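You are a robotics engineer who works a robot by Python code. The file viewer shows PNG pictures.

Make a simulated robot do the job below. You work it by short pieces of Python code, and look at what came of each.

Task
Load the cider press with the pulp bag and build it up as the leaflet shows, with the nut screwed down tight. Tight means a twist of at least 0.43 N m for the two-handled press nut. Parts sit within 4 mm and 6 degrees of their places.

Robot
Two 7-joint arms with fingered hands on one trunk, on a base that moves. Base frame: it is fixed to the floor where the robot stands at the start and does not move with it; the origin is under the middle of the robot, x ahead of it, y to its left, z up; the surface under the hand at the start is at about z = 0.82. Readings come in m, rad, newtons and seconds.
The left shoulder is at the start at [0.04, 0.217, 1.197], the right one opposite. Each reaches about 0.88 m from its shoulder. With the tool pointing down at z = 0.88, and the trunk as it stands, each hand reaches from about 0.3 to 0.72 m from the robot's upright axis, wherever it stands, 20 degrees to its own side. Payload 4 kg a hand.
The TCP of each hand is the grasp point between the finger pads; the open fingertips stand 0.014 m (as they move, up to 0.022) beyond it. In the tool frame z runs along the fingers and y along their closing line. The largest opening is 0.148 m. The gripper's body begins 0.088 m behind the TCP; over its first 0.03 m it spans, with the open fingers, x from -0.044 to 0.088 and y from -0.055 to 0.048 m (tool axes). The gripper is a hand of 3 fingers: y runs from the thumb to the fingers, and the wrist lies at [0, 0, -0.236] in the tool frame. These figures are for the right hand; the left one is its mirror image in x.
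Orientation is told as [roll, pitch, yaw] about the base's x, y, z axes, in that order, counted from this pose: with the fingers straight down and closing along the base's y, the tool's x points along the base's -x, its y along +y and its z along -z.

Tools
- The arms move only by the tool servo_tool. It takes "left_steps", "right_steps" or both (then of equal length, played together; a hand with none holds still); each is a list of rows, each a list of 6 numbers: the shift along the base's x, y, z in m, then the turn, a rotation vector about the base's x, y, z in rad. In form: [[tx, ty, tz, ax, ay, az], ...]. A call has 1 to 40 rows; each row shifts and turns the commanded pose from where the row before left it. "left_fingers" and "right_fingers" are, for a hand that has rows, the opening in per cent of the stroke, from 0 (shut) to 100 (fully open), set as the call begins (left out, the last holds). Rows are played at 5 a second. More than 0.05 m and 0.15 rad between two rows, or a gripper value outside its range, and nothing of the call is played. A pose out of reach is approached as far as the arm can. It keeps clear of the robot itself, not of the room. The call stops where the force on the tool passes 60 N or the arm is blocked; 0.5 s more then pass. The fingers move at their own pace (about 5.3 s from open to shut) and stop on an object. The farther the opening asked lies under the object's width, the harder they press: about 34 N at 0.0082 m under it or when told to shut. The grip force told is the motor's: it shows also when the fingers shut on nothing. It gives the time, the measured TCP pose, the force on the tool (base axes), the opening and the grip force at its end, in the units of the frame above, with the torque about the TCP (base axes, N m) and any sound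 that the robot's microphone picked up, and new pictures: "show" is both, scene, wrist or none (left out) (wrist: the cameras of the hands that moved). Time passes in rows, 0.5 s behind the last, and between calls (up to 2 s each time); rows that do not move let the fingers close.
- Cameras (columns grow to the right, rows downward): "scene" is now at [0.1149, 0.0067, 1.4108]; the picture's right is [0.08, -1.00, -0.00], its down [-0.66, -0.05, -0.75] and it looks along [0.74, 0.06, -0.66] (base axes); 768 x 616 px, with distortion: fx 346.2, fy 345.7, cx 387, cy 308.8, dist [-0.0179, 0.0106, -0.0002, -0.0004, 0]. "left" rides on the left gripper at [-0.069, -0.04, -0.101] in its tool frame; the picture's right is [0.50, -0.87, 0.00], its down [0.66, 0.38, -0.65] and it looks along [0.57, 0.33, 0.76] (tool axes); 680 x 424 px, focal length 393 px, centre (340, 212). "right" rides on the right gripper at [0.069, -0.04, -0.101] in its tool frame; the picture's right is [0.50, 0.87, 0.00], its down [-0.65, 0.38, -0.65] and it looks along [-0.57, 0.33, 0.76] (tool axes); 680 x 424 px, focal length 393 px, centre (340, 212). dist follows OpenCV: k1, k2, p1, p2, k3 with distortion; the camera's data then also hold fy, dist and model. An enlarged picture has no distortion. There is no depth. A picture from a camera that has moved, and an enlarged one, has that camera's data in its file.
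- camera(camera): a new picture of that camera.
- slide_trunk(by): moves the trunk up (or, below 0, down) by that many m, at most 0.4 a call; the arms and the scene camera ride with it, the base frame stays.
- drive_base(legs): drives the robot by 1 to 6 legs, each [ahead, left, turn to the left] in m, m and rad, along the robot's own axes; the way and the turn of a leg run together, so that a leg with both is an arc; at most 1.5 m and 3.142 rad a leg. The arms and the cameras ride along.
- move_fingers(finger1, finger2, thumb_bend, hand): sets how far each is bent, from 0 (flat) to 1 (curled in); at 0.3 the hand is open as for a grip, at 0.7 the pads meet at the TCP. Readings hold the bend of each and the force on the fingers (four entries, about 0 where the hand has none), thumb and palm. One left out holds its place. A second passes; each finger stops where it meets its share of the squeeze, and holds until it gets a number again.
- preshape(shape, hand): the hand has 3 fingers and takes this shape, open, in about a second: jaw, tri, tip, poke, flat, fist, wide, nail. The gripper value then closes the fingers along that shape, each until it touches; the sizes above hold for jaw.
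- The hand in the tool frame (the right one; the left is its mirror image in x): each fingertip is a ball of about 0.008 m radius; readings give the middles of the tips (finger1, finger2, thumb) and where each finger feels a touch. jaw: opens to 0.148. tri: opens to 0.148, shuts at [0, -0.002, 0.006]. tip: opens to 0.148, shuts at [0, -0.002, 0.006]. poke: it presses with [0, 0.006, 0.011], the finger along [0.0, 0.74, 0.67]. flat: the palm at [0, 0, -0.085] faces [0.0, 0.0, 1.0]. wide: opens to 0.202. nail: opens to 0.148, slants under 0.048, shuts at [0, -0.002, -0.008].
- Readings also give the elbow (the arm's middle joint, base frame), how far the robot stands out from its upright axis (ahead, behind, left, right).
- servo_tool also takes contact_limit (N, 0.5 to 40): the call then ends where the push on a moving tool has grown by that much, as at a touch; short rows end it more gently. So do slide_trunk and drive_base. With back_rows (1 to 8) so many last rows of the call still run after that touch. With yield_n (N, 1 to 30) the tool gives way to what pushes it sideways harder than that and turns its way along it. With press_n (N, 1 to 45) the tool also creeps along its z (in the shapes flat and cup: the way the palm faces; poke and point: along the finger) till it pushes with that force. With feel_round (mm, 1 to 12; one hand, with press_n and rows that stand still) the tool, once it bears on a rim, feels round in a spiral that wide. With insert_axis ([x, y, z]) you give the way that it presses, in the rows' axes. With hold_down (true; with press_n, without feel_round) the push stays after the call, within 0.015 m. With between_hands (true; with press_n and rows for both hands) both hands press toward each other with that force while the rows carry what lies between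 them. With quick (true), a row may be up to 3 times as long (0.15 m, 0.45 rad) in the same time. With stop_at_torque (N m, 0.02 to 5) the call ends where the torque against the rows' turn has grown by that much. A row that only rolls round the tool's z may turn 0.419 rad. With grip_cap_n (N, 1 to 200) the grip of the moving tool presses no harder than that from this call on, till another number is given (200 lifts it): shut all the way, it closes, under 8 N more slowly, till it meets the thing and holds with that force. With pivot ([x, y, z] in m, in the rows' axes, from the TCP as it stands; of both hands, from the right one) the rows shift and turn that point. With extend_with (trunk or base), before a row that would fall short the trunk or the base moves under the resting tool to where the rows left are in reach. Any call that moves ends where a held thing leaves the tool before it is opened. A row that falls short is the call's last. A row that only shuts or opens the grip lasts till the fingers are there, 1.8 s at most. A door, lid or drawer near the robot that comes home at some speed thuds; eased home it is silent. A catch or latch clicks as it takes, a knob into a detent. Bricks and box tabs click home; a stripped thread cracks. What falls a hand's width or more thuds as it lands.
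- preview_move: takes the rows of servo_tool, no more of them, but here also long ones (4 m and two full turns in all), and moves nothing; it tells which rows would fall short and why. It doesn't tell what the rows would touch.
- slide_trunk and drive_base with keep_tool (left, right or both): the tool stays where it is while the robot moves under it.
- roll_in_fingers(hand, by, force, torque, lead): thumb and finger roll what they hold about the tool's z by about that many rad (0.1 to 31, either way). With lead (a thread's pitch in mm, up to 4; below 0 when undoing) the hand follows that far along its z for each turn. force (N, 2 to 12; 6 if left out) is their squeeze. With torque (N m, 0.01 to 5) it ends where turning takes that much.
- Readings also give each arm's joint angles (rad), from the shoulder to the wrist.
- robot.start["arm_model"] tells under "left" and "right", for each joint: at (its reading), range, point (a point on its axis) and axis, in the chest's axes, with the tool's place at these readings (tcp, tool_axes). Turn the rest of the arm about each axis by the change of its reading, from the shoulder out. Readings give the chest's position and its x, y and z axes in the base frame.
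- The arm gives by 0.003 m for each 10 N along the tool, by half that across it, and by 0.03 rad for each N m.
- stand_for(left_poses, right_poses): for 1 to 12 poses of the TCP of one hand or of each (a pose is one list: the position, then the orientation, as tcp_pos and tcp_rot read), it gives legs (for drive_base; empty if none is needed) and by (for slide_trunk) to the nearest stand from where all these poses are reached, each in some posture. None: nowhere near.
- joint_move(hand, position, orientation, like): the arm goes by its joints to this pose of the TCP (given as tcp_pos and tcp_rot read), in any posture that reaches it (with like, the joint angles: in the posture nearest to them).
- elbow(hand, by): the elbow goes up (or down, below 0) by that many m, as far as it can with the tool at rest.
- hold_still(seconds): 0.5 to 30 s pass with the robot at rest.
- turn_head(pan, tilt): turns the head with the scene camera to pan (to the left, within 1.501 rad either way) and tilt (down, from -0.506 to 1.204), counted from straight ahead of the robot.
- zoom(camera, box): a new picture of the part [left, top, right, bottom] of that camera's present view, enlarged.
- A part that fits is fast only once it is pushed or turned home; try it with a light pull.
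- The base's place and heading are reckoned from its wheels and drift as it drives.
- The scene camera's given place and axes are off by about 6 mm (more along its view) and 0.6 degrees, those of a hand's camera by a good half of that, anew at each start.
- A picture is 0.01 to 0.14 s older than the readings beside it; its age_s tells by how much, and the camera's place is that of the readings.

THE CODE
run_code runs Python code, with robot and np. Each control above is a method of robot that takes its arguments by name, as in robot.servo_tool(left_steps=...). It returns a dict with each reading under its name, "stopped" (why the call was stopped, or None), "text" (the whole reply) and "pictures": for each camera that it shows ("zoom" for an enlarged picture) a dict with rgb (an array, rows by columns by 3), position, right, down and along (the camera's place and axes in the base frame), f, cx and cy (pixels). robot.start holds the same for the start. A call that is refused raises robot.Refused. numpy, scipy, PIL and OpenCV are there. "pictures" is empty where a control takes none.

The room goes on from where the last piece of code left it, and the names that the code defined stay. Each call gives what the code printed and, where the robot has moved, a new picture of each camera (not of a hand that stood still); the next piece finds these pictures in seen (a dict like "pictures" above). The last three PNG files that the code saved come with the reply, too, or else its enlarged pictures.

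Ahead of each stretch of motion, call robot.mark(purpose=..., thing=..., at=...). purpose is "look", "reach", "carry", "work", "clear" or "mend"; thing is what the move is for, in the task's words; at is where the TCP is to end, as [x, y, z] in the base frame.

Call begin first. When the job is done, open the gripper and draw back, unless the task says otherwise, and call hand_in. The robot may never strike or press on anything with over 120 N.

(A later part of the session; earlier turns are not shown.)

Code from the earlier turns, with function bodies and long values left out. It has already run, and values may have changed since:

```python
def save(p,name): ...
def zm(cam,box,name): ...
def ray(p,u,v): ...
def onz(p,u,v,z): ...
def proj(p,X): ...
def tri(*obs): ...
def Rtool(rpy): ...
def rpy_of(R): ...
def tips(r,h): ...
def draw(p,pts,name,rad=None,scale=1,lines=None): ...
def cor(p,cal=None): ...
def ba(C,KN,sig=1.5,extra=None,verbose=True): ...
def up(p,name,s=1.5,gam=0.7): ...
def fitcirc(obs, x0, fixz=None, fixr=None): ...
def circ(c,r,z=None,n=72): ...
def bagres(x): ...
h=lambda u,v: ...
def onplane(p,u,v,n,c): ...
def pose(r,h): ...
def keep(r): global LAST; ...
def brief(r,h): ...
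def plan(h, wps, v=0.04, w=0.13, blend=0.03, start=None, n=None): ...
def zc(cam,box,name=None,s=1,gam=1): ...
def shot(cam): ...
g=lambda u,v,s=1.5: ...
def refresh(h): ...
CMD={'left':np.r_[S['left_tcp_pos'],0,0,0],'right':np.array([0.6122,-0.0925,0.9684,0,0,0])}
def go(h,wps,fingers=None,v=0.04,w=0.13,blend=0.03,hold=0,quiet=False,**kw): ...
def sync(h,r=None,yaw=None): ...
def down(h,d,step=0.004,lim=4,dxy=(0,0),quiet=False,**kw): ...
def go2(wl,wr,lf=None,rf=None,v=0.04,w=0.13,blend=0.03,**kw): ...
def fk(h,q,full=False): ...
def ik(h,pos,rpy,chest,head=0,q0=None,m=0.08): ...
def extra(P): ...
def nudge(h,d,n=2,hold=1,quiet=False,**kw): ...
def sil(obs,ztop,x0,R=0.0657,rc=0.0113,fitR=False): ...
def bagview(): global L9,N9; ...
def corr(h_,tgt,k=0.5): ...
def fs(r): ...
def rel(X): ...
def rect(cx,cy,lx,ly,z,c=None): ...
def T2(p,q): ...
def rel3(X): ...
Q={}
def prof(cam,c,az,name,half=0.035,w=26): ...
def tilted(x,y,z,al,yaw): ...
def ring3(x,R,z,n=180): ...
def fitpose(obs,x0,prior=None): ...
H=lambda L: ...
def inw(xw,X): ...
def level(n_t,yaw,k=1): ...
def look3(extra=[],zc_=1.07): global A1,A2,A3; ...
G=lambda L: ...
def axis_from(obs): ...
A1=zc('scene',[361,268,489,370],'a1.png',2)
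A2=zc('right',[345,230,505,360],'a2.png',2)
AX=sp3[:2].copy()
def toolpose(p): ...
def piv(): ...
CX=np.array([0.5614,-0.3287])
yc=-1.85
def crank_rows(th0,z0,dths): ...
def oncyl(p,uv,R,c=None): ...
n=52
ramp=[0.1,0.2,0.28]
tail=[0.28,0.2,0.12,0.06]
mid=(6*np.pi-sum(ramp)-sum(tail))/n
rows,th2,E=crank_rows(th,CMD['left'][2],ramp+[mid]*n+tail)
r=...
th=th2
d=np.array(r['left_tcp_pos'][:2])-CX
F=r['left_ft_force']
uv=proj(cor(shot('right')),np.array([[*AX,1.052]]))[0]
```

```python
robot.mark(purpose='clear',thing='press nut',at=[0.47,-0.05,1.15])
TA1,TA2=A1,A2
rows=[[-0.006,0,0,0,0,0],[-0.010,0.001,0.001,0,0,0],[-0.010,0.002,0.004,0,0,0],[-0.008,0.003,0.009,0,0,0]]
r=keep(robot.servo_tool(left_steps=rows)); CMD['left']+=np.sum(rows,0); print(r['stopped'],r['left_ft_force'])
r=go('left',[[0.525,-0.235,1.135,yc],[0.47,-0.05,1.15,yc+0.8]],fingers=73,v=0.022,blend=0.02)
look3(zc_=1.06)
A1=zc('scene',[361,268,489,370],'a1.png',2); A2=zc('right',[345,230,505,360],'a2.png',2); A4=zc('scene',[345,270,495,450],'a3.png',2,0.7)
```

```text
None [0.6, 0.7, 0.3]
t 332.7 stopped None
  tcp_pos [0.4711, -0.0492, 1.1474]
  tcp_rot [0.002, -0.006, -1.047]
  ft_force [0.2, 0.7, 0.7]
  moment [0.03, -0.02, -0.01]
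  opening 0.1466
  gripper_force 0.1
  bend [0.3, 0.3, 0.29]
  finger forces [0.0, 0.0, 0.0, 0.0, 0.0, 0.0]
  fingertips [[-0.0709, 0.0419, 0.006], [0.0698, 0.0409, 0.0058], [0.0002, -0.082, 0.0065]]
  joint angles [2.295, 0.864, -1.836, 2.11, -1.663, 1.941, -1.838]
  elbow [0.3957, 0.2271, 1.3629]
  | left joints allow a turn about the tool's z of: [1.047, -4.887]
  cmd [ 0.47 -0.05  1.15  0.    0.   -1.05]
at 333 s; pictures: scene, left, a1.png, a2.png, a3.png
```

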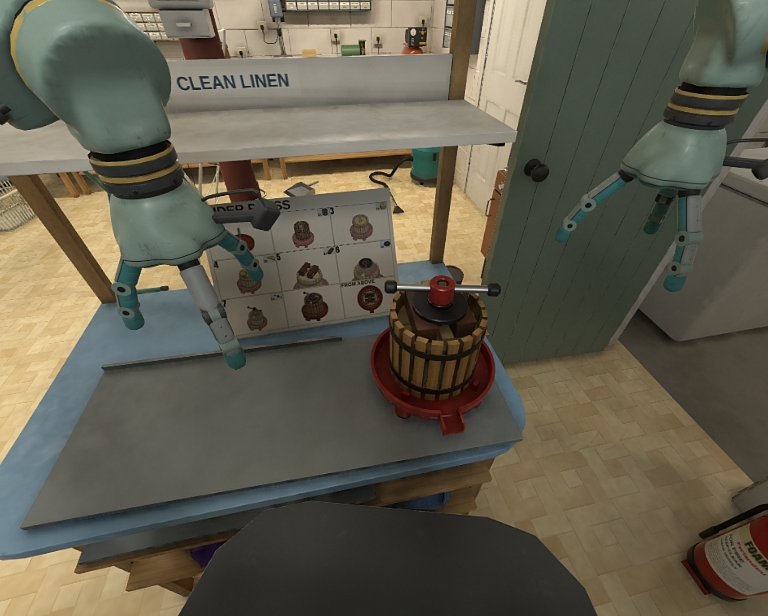

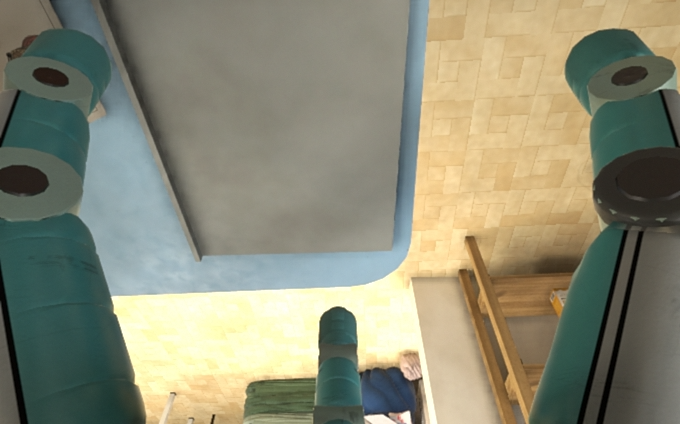

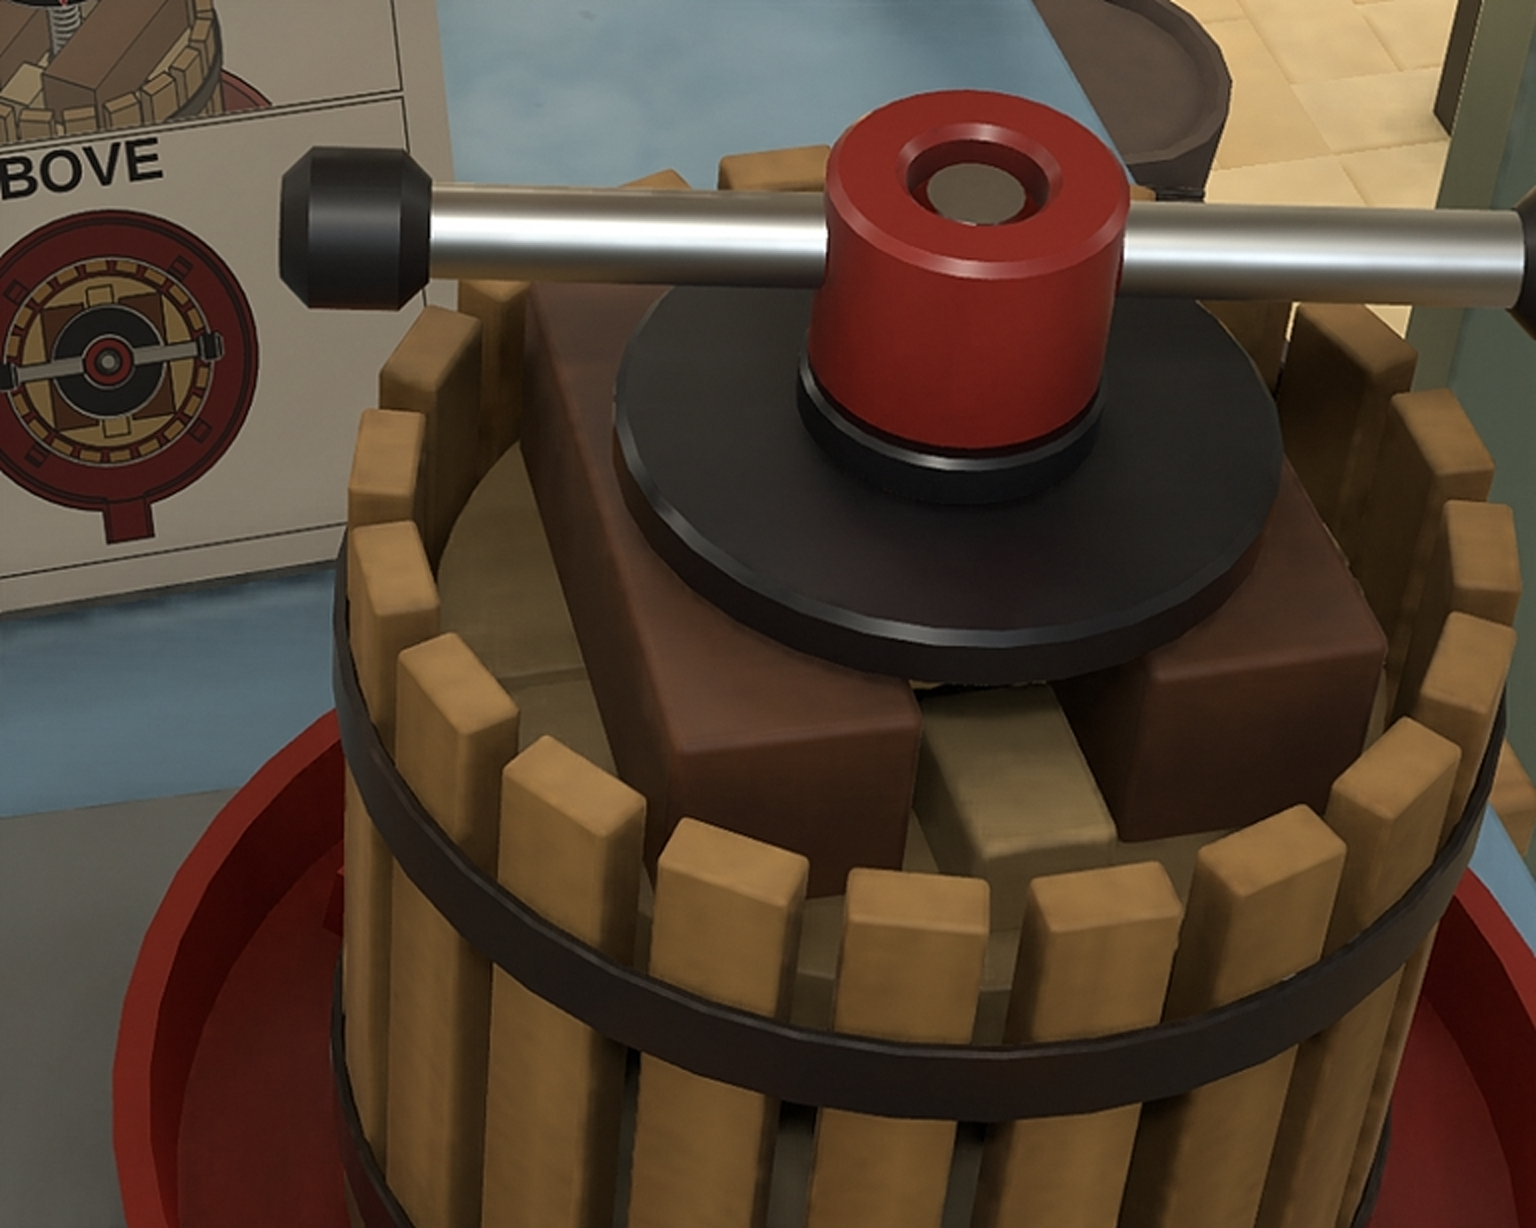

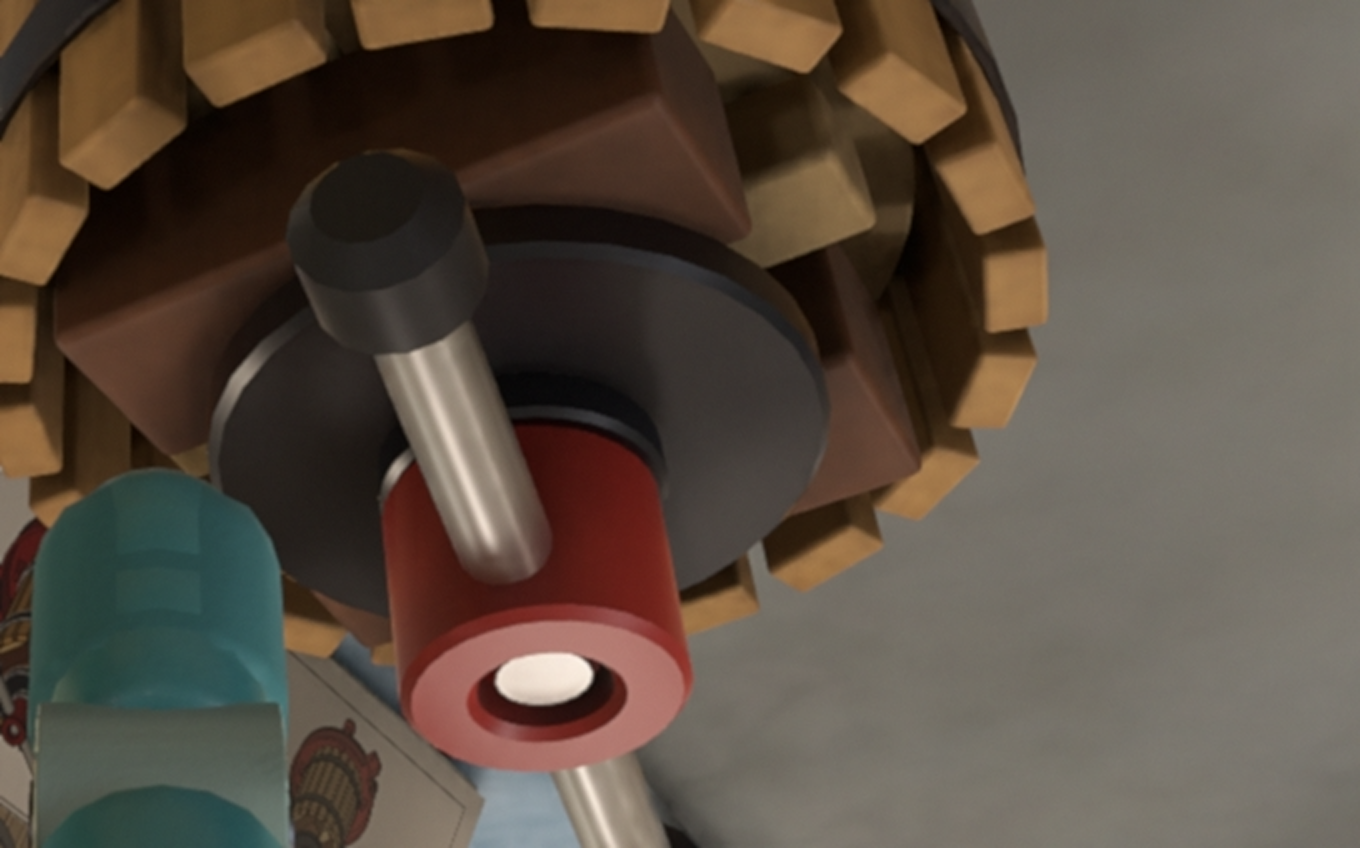

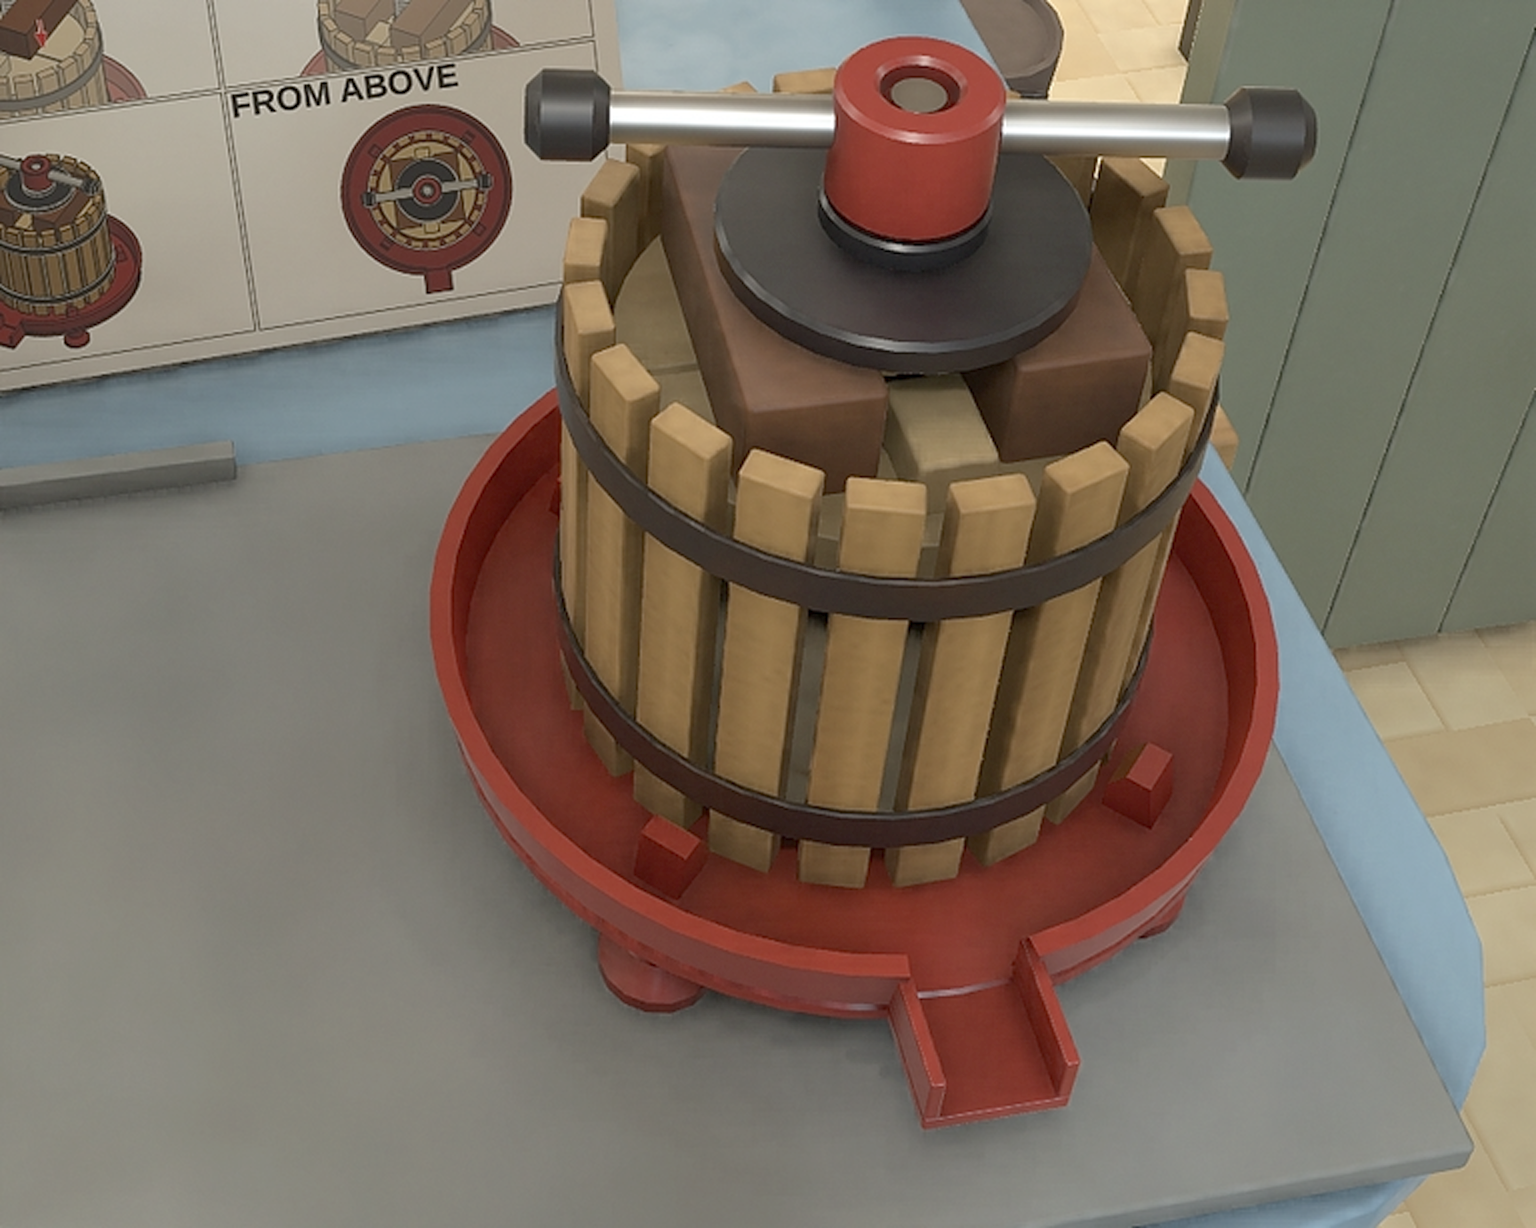

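```python
a,b=cor(A1),cor(A2); sp3,e=T2((976,194),(544,679)); print('spindle',sp3,e,'was',AX)
P={'b1NL':((1160,679),(752,232)),'b1NR':((1385,641),(660,93)),'b2NL':((680,753),(922,465)),'b2NR':((921,722),(848,352)),'nk_NL':((985,857),(877,222)),'nk_NR':((1117,838),(832,145))}
for k,(p,q) in P.items():
    X,e=T2(p,q); print(k,rel3(X).round(4),'before',Q[k].round(4),e.round(4))
S0p=dict(robot.start['pictures']['scene']); S0p['cam']='scene'; up(S0p,'p1.png',2,0.8)
S1p=shot('scene'); up(S1p,'p2.png',2,0.8)
print(r['text'][-600:])
```

```text
spindle [ 0.5732 -0.3571  1.0758] [0.0005 0.0005] was [ 0.5624 -0.3293]
b1NL [-0.0463 -0.0169  1.0283] before [-0.0464 -0.0167  1.027 ] [0.0006 0.0006]
b1NR [-0.0452 -0.0487  1.0283] before [-0.0451 -0.0497  1.0276] [0.0001 0.0001]
b2NL [-0.0489  0.0485  1.0277] before [-0.0489  0.0489  1.0273] [0.0004 0.0004]
b2NR [-0.0486  0.0161  1.0278] before [-0.049   0.0157  1.0274] [0.0004 0.0004]
nk_NL [-0.0593  0.009   1.0123] before [-0.0591  0.0098  1.0114] [0.0006 0.0006]
nk_NR [-0.0589 -0.0094  1.0118] before [-0.0588 -0.0092  1.0113] [0.0003 0.0003]
rces: [0.0, 0.0, 0.0, 0.0, 0.0, 0.0]
right_fingertips: [[0.0712, 0.0413, 0.006], [-0.0704, 0.0411, 0.0057], [-0.0005, -0.0819, 0.0059]]
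right_joint angles: [2.121, 0.714, -1.826, 1.393, -1.958, 2.19, 0.695]
right_elbow: [0.2477, -0.6735, 1.3466]
left joints allow a turn about the tool's z of: [1.047, -4.887]
trunk travel left (down, up): [-0.368, 0.138]
robot x, y, heading: [0.0562, -0.188, -0.219]
stands out: [0.6, 0.276, 0.546, 0.508]
chest position: [0.0598, -0.1894, 1.1961]
chest axes: [[0.9754, -0.2206, -0.0042], [0.2206, 0.9754, 0.0], [0.0041, -0.0009, 1.0]]
head pan, tilt: [0.08, 0.723]
at 333 s; pictures: p1.png, p2.png
```

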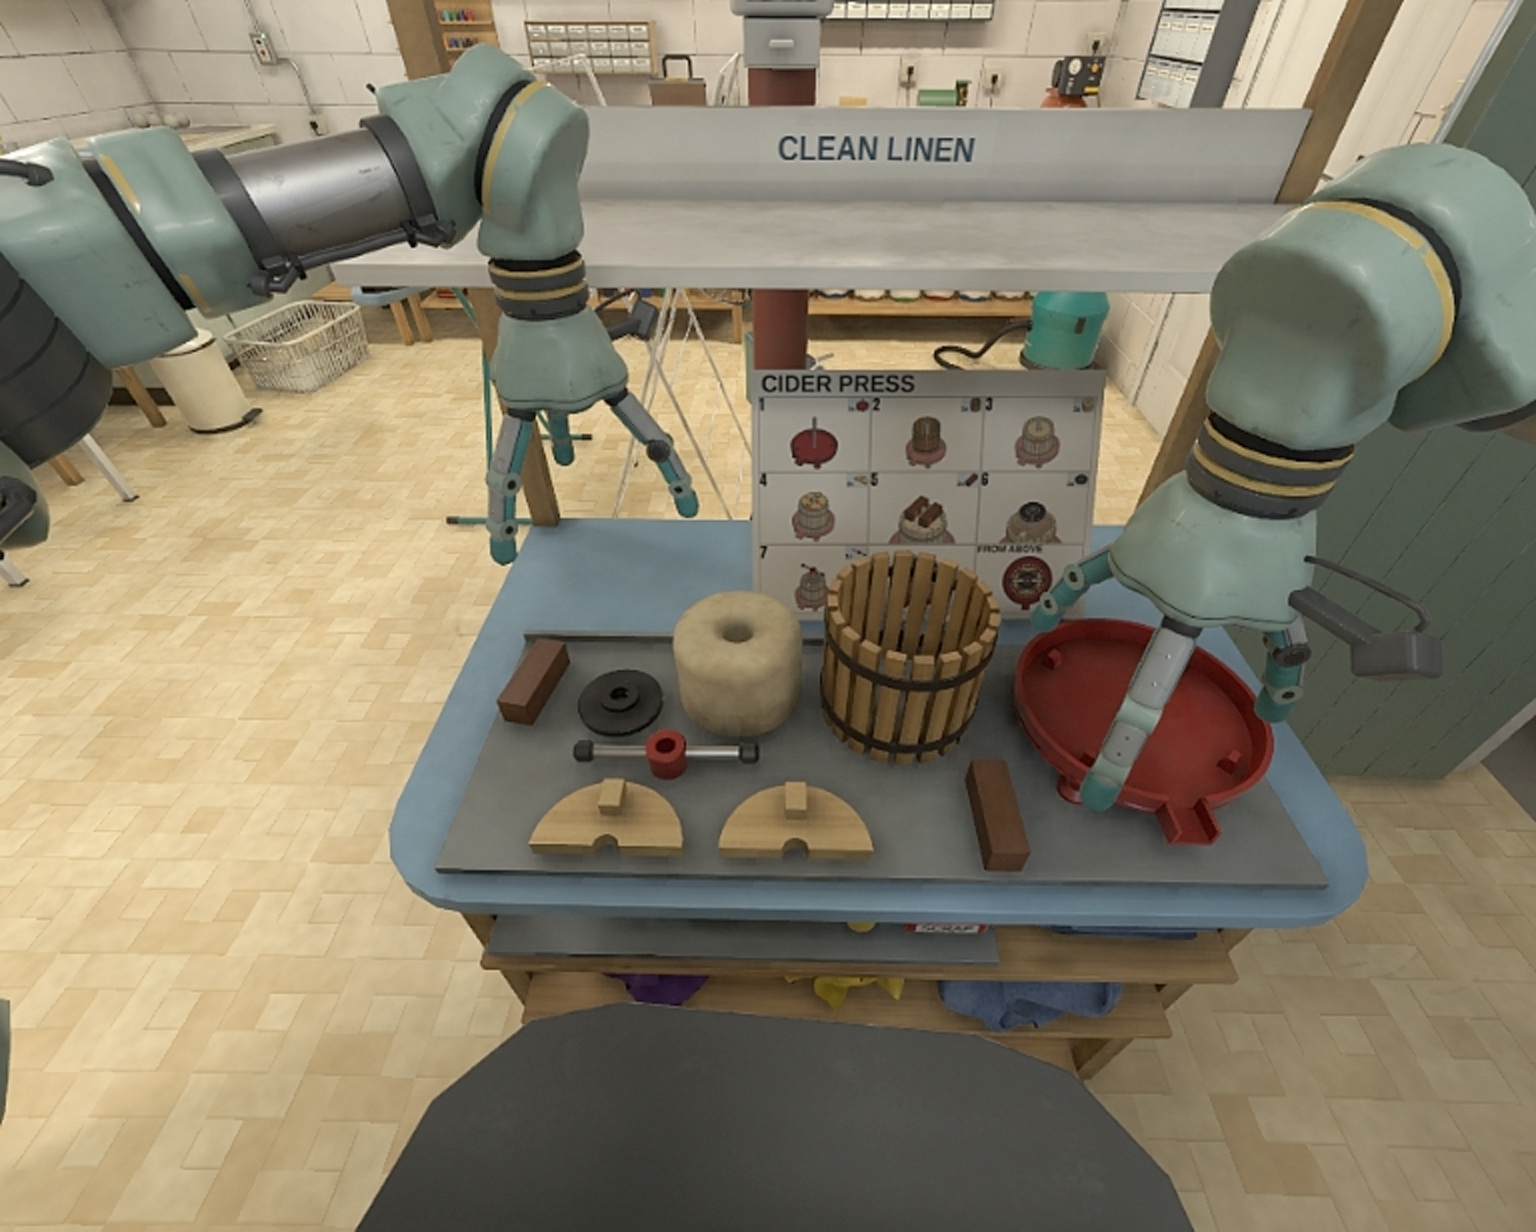

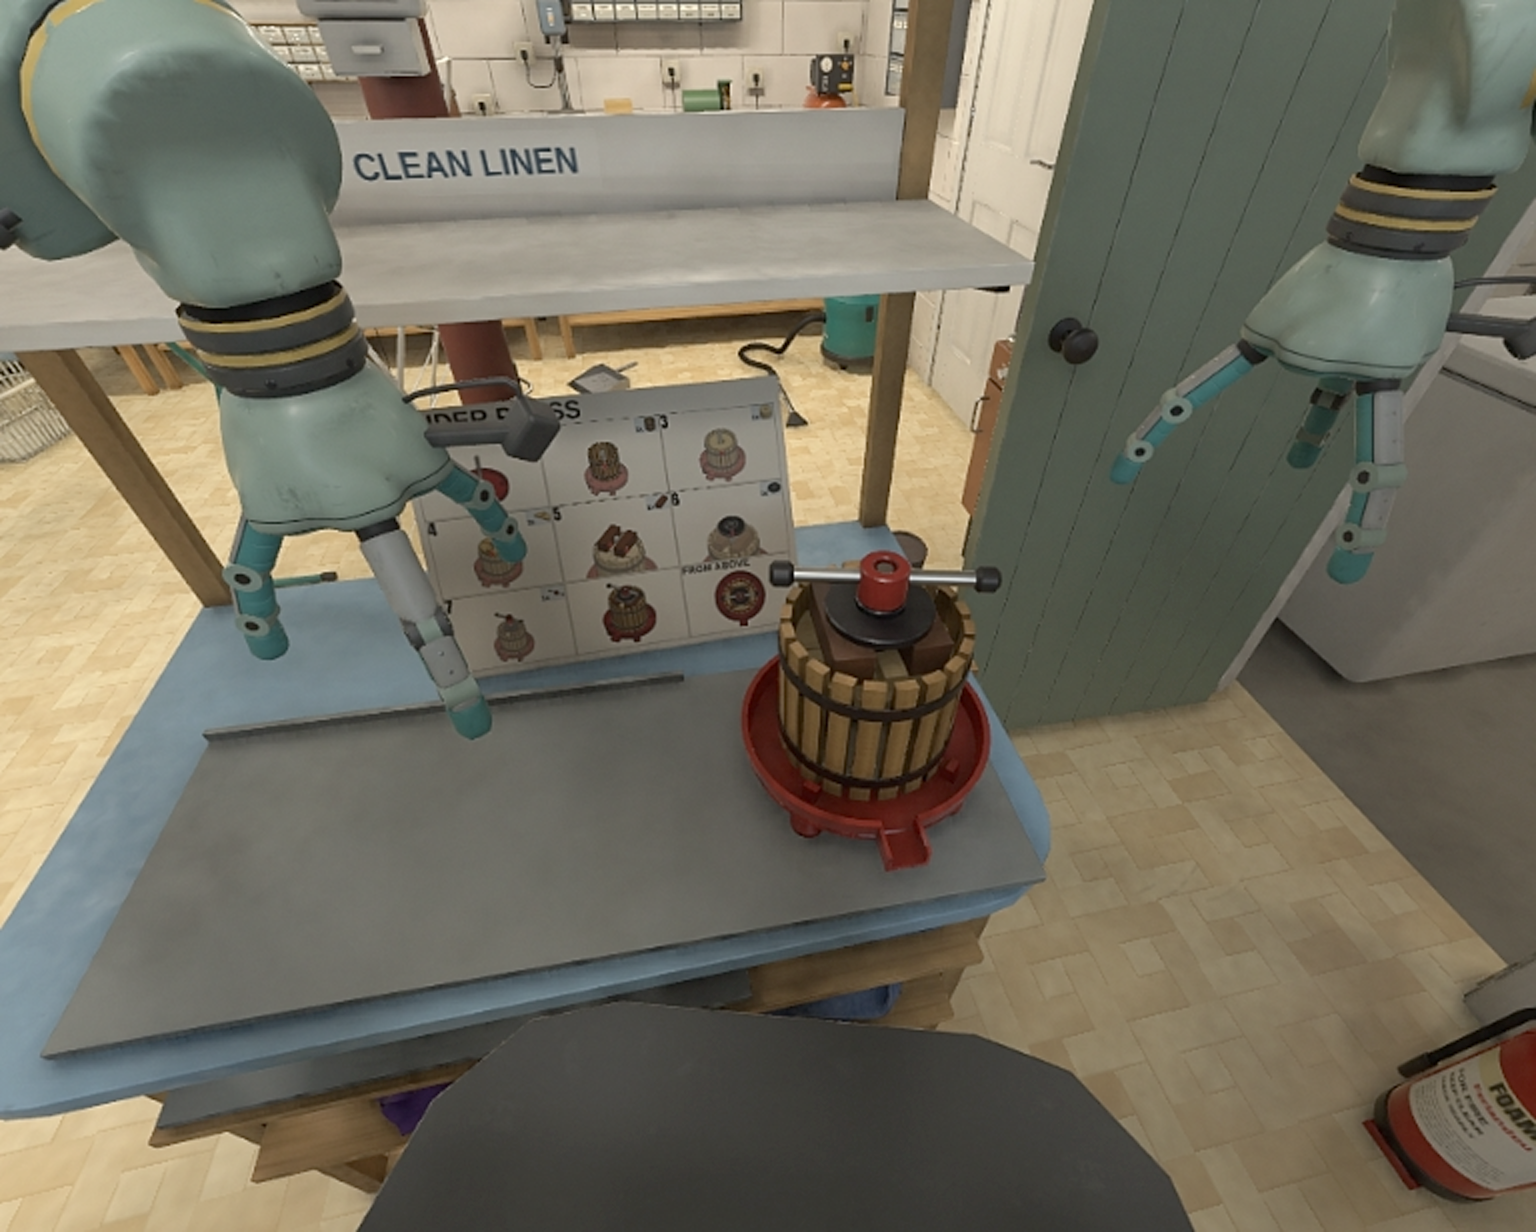

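```python
q0,q1=cor(S0p),cor(S1p)
for k,u0,u1,z in [('board front left',(437,866),(41,1053),0.8324),('board front right',(1327,882),(1045,876),0.8324),('lip left end',(525,632),(203,734),0.842),('table post (fixed)',(533,526),(203,607),0.821)]:
    X0,X1=onz(q0,*h(*u0),z),onz(q1,*h(*u1),z); print(k,X0.round(3),X1.round(3),(X1-X0)[:2].round(4),np.linalg.norm(X1-X0).round(4))
def haz(p,u1,u2): d=onz(cor(p),*u1,1.066)-onz(cor(p),*u2,1.066); return np.degrees(np.arctan2(d[1],d[0]))
print('handle under load',haz(TA1,g(450,426),g(990,444)),'now',haz(A1,h(440,229),h(1510,257)))
AX=sp3[:2].copy()
print('nut lower edge',oncyl(A1,h(953,449),0.020)[2],'boss top',oncyl(A1,h(951,458),0.020)[2])
rim=[(372,450),(365,570),(428,695),(555,808),(725,890),(917,930),(1112,926),(1290,872),(1425,782),(1498,668),(1518,545)]
x,sd=fitcirc([(A1,H(rim))],[*AX,1.021,0.081],fixz=1.021,fixr=0.081); print('rim',rel3(x[:3]),sd)
```

```text
board front left [0.386 0.329 0.832] [0.392 0.306 0.832] [ 0.0065 -0.0231] 0.024
board front right [ 0.436 -0.462  0.832] [ 0.42  -0.49   0.832] [-0.0158 -0.0278] 0.0319
lip left end [0.681 0.35  0.842] [0.685 0.319 0.842] [ 0.0046 -0.0313] 0.0316
table post (fixed) [0.926 0.432 0.821] [0.928 0.436 0.821] [0.0017 0.0045] 0.0048
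handle under load 78.81398586294578 now 79.59335008421093
nut lower edge 1.0477605769258491 boss top 1.0461400929329427
rim [-0.0005  0.0006  1.021 ] 0.0006341567173925775
at 333 s; pictures: none, as the robot has not moved
```

Request:
hand_in()

```text
Handed in.
```

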